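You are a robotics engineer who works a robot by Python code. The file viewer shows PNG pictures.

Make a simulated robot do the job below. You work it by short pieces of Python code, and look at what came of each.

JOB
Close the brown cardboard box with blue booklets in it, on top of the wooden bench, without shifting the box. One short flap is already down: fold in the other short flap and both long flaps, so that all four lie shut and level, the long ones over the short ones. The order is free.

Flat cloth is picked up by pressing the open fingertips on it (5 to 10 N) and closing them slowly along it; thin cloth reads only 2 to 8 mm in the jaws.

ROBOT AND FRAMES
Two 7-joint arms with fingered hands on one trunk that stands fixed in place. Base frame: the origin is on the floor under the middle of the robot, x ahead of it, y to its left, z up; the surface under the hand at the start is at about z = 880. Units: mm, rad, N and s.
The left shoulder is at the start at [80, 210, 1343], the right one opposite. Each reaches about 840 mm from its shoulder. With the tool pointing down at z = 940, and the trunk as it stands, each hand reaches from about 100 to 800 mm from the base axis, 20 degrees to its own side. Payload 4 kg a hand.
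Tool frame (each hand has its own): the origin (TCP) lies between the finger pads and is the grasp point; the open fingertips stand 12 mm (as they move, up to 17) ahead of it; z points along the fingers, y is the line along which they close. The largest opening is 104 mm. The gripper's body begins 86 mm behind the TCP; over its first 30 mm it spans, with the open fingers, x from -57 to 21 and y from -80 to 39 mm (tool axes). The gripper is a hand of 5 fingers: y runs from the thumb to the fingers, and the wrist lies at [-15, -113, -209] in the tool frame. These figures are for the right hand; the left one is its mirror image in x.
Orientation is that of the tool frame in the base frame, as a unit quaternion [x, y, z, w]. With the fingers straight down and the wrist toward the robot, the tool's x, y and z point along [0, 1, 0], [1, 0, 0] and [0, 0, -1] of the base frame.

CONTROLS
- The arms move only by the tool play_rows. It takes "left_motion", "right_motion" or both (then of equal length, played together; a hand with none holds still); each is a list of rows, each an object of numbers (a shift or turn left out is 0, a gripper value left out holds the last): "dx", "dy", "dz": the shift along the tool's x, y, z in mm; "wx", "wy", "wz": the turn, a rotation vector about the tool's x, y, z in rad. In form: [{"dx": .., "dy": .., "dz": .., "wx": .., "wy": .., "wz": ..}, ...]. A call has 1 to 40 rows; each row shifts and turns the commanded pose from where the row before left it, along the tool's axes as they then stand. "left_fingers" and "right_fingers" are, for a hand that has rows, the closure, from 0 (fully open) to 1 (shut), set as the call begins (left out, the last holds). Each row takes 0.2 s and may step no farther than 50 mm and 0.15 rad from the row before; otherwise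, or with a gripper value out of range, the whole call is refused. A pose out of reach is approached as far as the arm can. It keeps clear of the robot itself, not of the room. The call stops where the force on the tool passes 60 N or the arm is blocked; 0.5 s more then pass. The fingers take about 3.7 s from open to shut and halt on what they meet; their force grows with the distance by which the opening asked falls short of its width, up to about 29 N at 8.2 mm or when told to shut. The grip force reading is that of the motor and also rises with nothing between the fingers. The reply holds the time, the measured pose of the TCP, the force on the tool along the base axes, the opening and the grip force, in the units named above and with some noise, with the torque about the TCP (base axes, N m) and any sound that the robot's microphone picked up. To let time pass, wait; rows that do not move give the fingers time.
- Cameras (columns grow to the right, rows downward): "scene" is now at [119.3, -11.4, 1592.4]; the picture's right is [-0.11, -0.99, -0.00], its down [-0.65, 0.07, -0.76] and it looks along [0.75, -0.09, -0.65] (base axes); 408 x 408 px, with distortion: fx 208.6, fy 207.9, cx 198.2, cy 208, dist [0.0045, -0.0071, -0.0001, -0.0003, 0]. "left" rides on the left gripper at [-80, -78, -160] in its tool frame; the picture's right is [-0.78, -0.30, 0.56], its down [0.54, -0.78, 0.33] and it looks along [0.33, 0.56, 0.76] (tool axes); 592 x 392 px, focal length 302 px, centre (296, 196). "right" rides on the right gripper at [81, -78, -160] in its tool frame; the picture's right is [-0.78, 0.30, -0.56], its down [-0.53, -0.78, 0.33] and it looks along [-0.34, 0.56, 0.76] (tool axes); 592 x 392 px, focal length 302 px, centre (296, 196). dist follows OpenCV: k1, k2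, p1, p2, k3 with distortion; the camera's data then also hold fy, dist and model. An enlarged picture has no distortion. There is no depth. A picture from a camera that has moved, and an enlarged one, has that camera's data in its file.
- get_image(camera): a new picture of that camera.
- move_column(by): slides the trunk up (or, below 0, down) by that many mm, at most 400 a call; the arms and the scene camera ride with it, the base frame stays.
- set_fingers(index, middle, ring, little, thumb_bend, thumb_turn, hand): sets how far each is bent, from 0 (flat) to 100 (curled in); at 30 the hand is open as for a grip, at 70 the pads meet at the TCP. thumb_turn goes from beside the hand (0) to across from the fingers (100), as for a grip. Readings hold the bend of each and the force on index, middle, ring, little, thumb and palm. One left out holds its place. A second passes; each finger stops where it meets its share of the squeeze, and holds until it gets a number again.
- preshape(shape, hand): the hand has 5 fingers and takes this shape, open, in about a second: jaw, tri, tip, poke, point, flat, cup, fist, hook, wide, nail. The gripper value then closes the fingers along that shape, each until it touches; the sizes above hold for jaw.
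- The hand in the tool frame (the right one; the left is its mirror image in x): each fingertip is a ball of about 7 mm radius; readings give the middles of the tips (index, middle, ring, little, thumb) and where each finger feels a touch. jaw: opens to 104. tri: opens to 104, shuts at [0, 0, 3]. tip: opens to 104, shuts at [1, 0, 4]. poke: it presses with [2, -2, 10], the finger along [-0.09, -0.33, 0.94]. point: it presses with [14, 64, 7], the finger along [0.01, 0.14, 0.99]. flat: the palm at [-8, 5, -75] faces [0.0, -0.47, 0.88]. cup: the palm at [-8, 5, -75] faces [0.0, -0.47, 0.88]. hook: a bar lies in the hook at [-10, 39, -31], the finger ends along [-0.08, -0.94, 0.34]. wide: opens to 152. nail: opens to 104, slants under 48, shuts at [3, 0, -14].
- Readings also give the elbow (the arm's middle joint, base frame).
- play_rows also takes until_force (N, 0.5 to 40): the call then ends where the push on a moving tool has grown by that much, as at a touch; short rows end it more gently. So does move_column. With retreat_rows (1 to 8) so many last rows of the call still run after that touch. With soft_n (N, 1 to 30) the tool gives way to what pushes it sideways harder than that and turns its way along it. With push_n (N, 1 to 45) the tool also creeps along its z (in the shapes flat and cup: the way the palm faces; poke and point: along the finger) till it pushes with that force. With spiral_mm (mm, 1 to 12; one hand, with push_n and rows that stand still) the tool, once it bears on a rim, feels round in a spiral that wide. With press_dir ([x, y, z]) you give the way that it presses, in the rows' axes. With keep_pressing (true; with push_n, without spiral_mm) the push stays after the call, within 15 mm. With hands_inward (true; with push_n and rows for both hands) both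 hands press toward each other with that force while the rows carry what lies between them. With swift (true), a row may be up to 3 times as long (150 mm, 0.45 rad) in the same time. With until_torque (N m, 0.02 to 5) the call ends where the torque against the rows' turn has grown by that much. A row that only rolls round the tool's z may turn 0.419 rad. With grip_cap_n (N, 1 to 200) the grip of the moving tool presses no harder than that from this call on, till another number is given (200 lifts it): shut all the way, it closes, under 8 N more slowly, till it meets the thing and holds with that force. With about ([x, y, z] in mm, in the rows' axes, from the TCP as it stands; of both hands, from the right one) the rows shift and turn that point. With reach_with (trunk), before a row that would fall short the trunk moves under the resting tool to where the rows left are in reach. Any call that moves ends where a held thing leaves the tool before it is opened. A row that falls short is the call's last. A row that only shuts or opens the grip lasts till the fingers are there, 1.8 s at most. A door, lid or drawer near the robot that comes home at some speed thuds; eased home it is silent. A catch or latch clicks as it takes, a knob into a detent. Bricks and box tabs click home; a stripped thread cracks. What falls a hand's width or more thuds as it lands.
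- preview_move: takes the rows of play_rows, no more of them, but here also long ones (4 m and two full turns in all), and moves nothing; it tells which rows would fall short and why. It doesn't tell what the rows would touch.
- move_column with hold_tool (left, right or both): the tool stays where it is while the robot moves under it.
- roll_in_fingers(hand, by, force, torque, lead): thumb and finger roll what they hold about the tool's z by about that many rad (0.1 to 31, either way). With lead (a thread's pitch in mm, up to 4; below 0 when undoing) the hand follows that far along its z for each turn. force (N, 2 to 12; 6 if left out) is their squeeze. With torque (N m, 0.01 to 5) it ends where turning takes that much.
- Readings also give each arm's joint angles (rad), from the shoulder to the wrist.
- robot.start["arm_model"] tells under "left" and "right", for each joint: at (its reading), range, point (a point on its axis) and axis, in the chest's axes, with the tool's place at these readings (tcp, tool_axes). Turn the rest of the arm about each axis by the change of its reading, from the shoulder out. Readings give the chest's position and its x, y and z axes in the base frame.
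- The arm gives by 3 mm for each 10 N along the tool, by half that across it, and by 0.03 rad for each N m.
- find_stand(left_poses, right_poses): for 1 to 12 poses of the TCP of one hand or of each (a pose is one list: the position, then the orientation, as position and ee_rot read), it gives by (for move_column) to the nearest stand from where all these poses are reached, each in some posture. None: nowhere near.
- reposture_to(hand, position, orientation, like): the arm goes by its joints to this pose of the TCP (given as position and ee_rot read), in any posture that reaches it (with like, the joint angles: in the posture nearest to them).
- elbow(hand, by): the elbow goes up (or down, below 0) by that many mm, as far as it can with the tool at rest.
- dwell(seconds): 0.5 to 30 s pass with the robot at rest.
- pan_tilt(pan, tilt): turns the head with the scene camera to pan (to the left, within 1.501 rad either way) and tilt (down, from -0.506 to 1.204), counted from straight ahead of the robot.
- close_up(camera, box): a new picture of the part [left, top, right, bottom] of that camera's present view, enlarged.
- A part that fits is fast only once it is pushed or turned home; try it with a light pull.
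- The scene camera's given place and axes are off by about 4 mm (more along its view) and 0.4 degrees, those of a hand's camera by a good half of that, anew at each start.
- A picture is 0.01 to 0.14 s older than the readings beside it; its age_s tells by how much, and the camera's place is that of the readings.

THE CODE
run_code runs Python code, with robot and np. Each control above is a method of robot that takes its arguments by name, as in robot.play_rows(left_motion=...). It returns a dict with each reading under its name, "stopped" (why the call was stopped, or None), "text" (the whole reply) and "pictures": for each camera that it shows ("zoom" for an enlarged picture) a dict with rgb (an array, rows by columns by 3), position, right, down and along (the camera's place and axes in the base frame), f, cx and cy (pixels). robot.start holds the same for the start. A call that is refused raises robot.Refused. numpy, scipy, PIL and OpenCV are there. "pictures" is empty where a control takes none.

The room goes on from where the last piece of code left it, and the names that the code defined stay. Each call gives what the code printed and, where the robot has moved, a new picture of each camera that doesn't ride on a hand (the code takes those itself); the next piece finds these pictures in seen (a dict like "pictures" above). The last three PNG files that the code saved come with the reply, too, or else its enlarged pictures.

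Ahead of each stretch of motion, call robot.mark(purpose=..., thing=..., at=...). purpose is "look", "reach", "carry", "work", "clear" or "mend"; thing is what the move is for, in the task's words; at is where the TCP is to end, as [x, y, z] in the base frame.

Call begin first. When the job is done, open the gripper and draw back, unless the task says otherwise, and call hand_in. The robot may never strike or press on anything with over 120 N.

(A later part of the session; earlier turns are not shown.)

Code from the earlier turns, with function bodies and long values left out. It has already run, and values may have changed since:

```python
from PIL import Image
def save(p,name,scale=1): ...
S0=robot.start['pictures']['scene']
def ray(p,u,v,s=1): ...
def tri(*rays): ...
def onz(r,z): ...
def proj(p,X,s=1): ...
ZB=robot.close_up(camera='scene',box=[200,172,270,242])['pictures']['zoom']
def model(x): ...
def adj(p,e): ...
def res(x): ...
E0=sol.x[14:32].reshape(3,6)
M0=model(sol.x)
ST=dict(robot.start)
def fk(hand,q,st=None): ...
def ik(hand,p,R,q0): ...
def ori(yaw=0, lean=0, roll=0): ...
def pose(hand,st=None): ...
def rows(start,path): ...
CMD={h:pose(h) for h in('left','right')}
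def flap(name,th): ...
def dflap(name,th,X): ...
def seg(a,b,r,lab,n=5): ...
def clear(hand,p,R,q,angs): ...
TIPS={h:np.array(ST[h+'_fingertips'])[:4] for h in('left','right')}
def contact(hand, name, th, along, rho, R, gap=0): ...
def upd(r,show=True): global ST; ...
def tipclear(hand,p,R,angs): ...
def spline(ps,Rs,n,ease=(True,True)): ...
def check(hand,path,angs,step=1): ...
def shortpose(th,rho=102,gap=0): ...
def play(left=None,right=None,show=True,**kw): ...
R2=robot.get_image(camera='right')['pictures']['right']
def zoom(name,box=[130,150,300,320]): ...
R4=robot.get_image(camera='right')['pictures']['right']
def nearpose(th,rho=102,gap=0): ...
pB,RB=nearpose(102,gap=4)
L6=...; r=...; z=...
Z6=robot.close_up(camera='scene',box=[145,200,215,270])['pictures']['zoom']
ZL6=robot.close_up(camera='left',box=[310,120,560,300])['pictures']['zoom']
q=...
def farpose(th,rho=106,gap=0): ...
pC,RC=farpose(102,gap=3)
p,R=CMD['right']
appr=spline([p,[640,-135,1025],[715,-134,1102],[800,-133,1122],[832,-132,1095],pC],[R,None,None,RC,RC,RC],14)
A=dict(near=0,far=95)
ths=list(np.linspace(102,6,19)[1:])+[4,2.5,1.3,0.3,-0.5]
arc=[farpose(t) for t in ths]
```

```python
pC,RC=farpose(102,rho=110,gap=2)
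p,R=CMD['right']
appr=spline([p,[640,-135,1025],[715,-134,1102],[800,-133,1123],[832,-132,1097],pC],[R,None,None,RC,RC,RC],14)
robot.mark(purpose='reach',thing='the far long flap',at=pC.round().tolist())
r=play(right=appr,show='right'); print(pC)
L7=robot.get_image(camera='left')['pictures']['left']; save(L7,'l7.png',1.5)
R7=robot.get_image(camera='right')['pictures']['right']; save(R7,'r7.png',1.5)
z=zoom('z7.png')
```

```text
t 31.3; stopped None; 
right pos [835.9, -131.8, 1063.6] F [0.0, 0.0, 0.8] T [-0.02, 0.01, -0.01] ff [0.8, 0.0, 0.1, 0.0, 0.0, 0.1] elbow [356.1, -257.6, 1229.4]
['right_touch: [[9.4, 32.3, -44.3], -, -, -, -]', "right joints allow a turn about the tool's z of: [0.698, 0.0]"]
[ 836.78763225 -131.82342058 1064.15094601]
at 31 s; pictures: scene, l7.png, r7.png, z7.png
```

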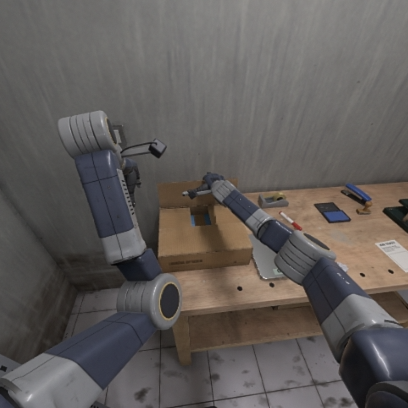

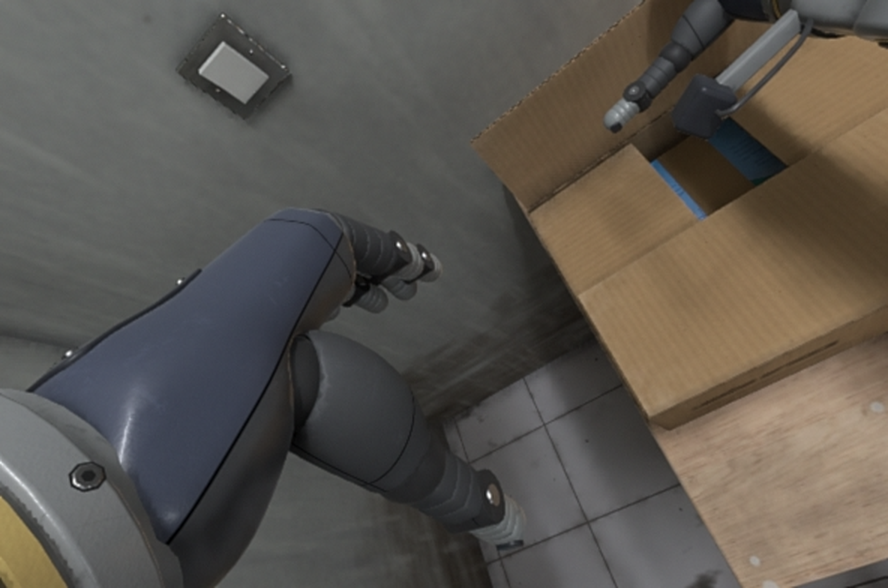

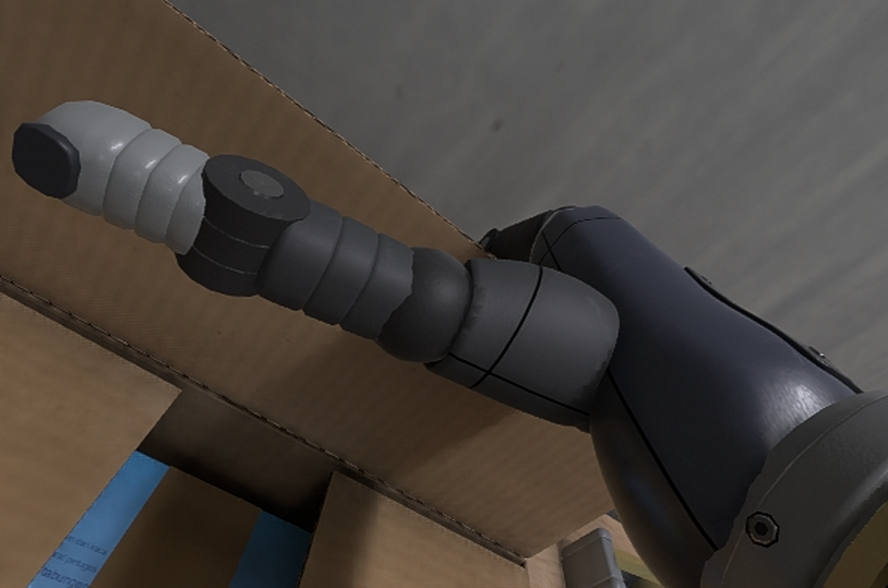

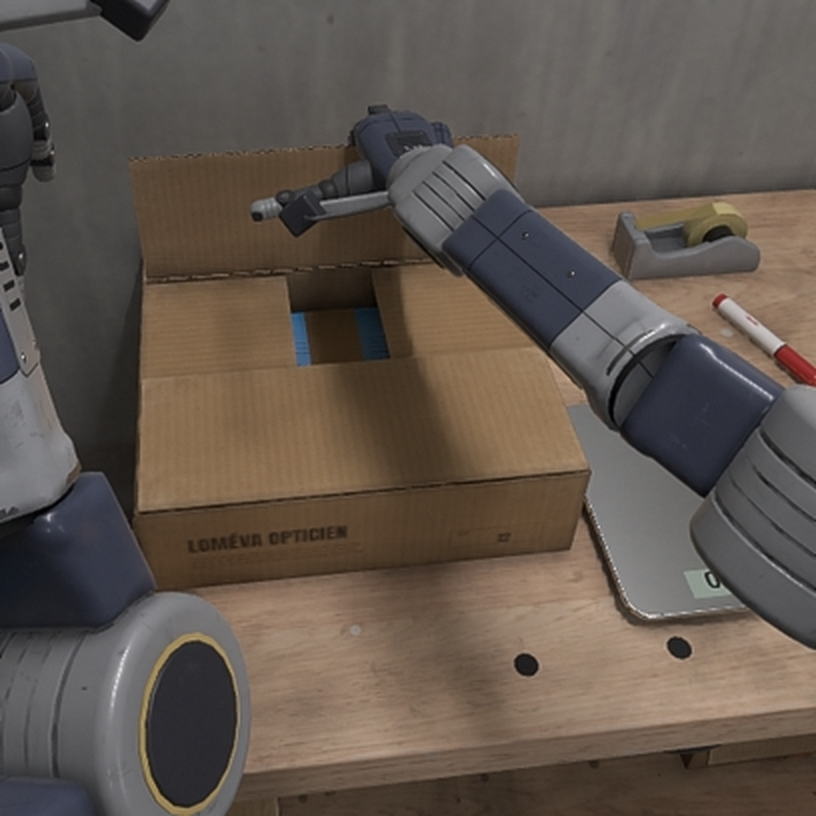

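```python
ths=list(np.linspace(102,6,19)[1:])+[4,2.5,1.3,0.3,-0.5]
arc=[farpose(t,rho=np.interp(t,[0,45,85,97,102],[107,110,115,114,110])) for t in ths]
# where the flap's edge will ride on the fingers
F=np.concatenate([np.linspace(T,T+np.array([0,-18,-51]),18) for T in TIPS['right'][:3]])
for (p,R),t in list(zip(arc,ths))[:10]:
    X=F@R.T+p
    for a in np.arange(30,110,0.25):
        d=dflap('far',a,X)
        if d.min()<10: break
    print(round(t,1),a,d.argmin()%18*3,end=' | ')
pv=robot.preview_move(right_motion=rows(CMD['right'],arc))['text']; print(pv)
if pv.startswith('every row'):
    robot.mark(purpose='work',thing='the far long flap',at=arc[-1][0].round().tolist())
    r=play(right=arc,until_force=8,show='right'); print(arc[-1][0])
    L8=robot.get_image(camera='left')['pictures']['left']; save(L8,'l8.png',1.5)
    R8=robot.get_image(camera='right')['pictures']['right']; save(R8,'r8.png',1.5)
    z=zoom('z8.png')
```

```text
96.7 89.25 36 | 91.3 85.75 30 | 86.0 81.75 24 | 80.7 76.75 24 | 75.3 71.5 21 | 70.0 67.25 18 | 64.7 63.0 18 | 59.3 58.75 18 | 54.0 53.5 0 | 48.7 48.25 0 | every row is in reach
right fingertips at the last pose, as now bent (base frame): [[734.0, -122.0, 995.0], [736.0, -139.0, 994.0], [737.0, -155.0, 998.0], [734.0, -172.0, 1017.0], [625.0, -28.0, 1080.0]]
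t 40.6; stopped None; 
right pos [676.1, -132.7, 997.9] F [-1.4, -0.2, 1.8] T [-0.02, -0.15, 0.05] ff [0.0, 2.4, 0.1, 0.1, 0.1, 0.0] elbow [305.7, -329.8, 1180.7]
['right_touch: [-, [-9.6, 61.3, 11.5], -, -, -]', "right joints allow a turn about the tool's z of: [1.396, -1.222]"]
[ 676.50109931 -133.12850049  995.91494178]
at 41 s; pictures: scene, l8.png, r8.png, z8.png
```

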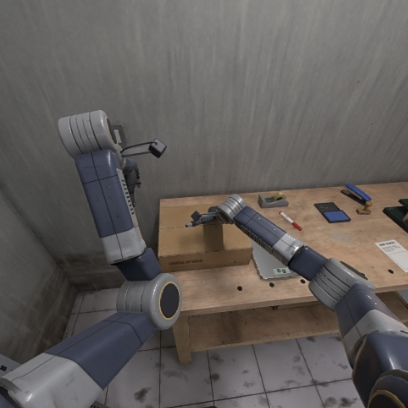

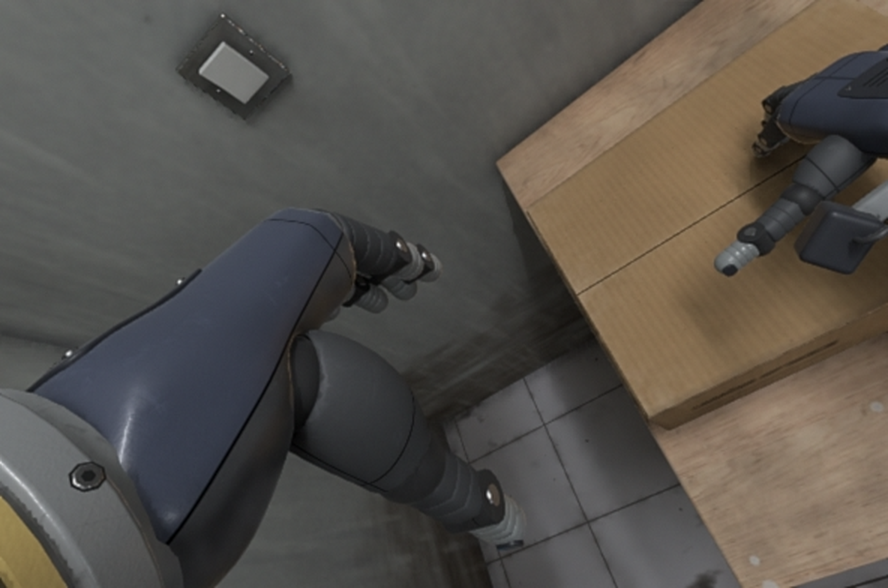

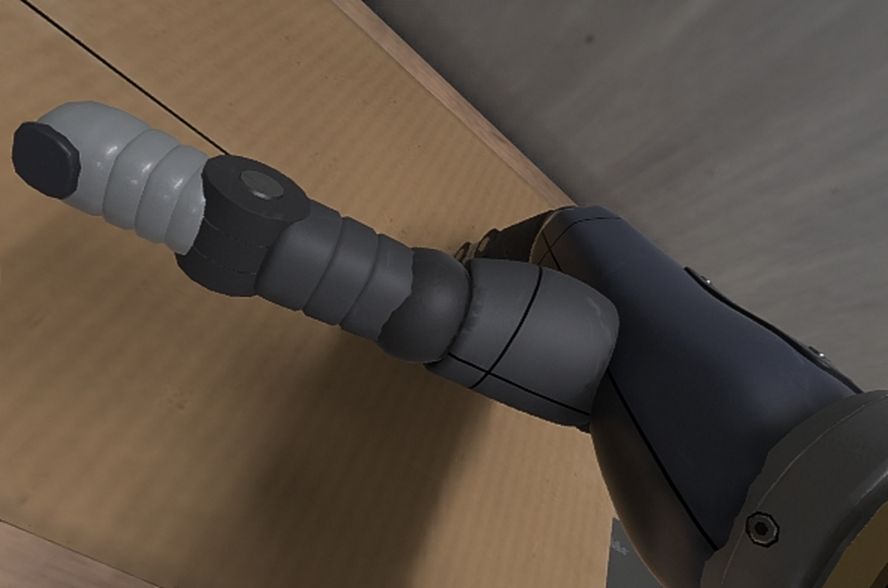

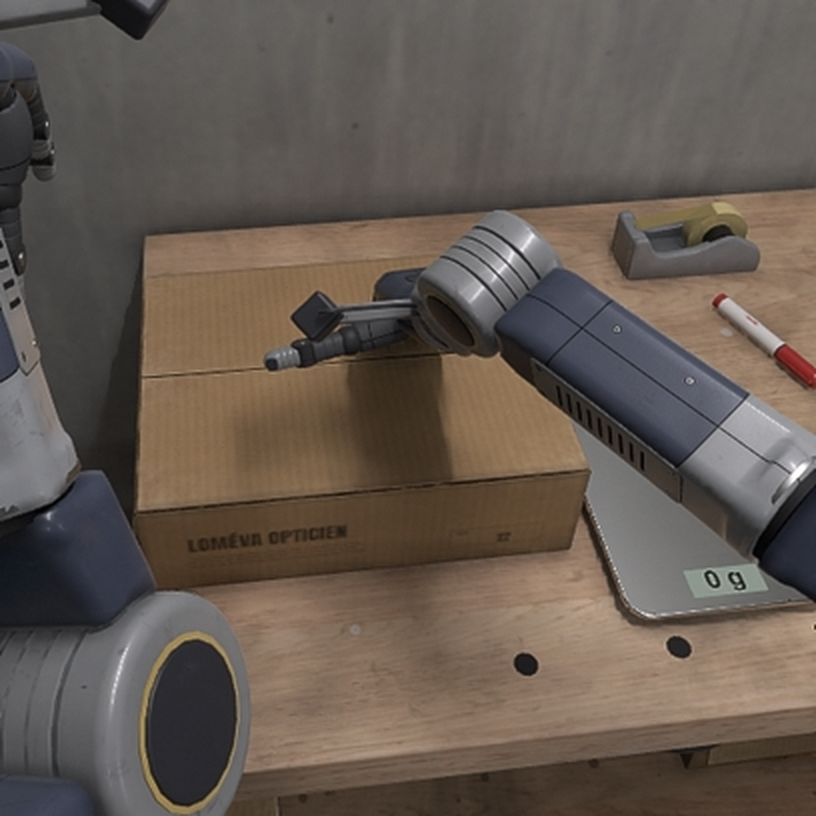

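```python
p,R=CMD['right']
pE=np.array([500,-300,1190.])
back=spline([p,p+[-8,-6,55],[610,-200,1140],pE],[R,R,None,ori(0,0,0)],11)
robot.mark(purpose='clear',thing='the closed cardboard box',at=pE.tolist())
r=play(right=back)
Z9=robot.close_up(camera='scene',box=[140,160,280,300])['pictures']['zoom']; save(Z9,'z9.png',2)
Z9b=robot.close_up(camera='scene',box=[145,200,215,270])['pictures']['zoom']; save(Z9b,'z9b.png',2)
ZL9=robot.close_up(camera='left',box=[310,120,560,300])['pictures']['zoom']; save(ZL9,'l9b.png',2)
print('near bottom corners at the start would show at',proj(adj(Z9,E0[0]),M0['nBR'],2),proj(adj(ZL9,E0[1]),M0['nBL'],2))
```

```text
t 44.0; stopped None; 
left pos [574.3, 110.3, 1254.5] F [-0.3, -0.6, -0.3] T [0.01, 0.0, 0.0] ff [0.0, 0.1, 0.0, 0.1, 0.0, 0.1] elbow [307.3, 59.4, 1215.4]
right pos [498.7, -299.2, 1187.6] F [-0.3, -0.2, 1.0] T [0.01, 0.01, 0.01] ff [0.0, 0.1, 0.0, 0.0, 0.0, 0.0] elbow [193.7, -455.1, 1211.2]
["right joints allow a turn about the tool's z of: [1.571, -2.618]"]
near bottom corners at the start would show at [633.225344   609.04435271] [636.14574197 725.31736814]
at 44 s; pictures: scene, z9.png, z9b.png, l9b.png
```

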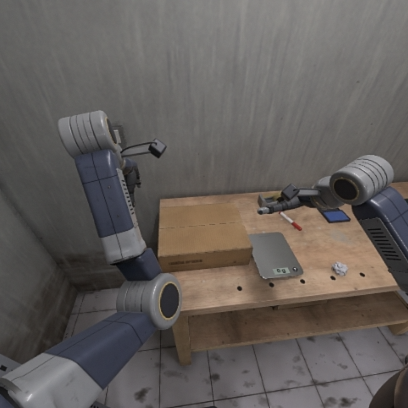

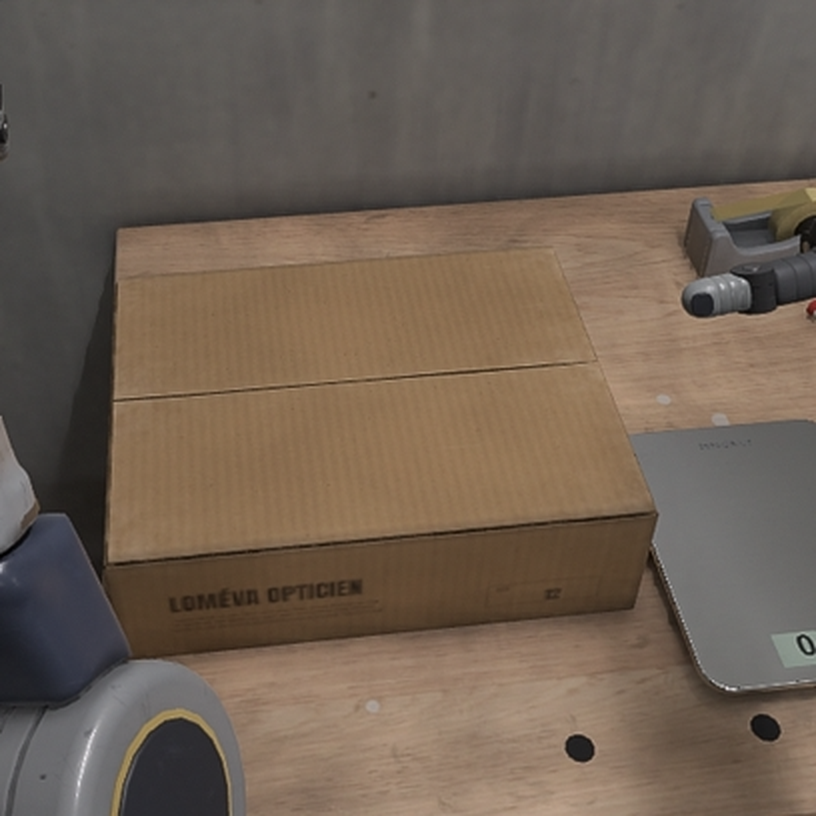

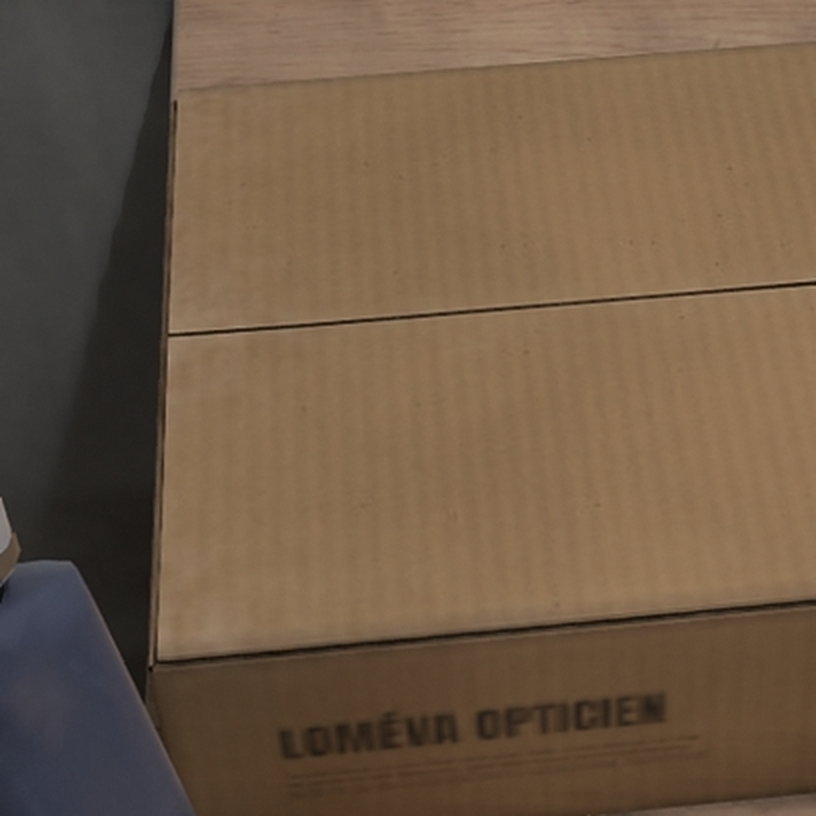

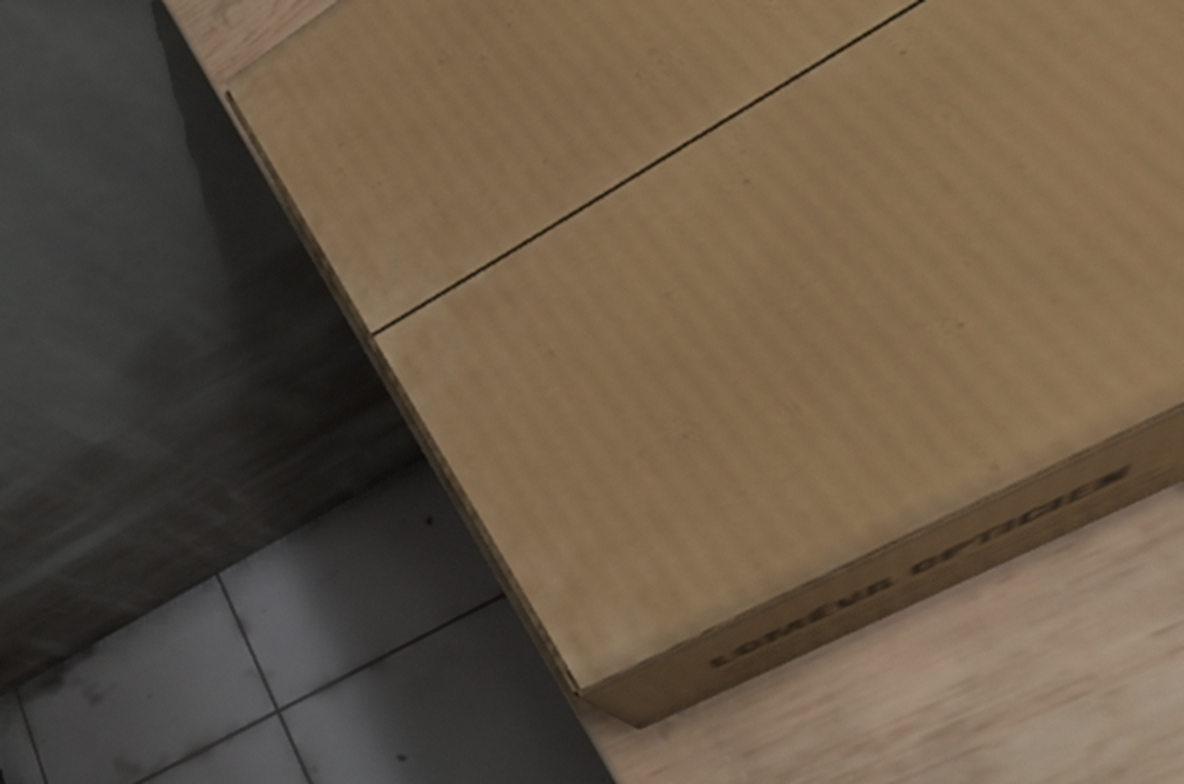

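```python
for n,a,b in[('near hinge',(159,660),(580,689)),('near free',(169,337),(376,336)),('far free',(169,332),(373,331)),('far hinge',(178,91),(229,83))]:
    print(n,tri(ray(adj(Z9b,E0[0]),*a,2),ray(adj(ZL9,E0[1]),*b,2)))
S9=robot.get_image(camera='scene')['pictures']['scene']
Image.fromarray(np.hstack([S0['rgb'][150:,100:],S9['rgb'][150:,100:]]).astype('uint8')).resize((1540,645),Image.LANCZOS).save('cmp.png')
```

```text
near hinge (array([577.8,  79.6, 988.2]), [0.6, 0.6])
near free (array([708.7,  78.9, 992.5]), [0.1, 0.1])
far free (array([710.8,  78.9, 992.8]), [0.1, 0.1])
far hinge (array([838.3,  78.6, 993. ]), [0.4, 0.4])
at 44 s; pictures: cmp.png
```

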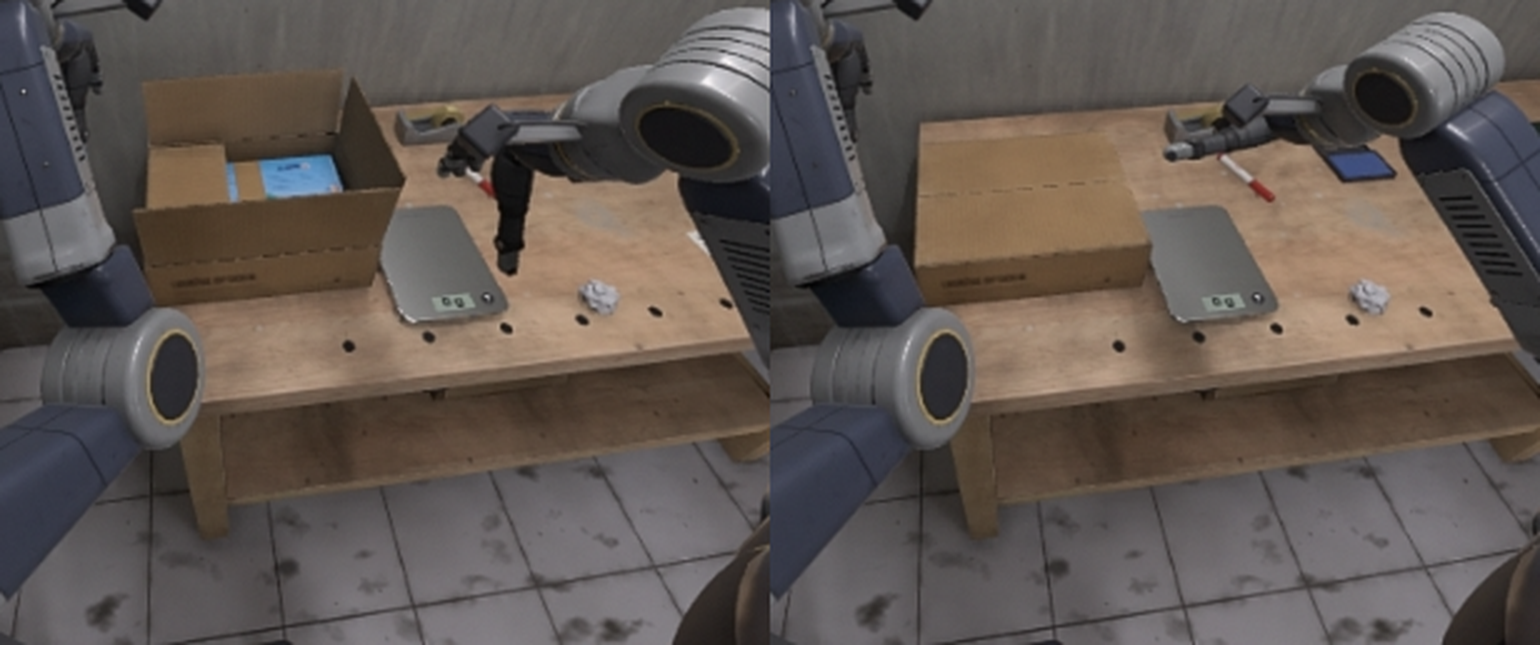

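Request:
hand_in()

```text
Handed in.
```

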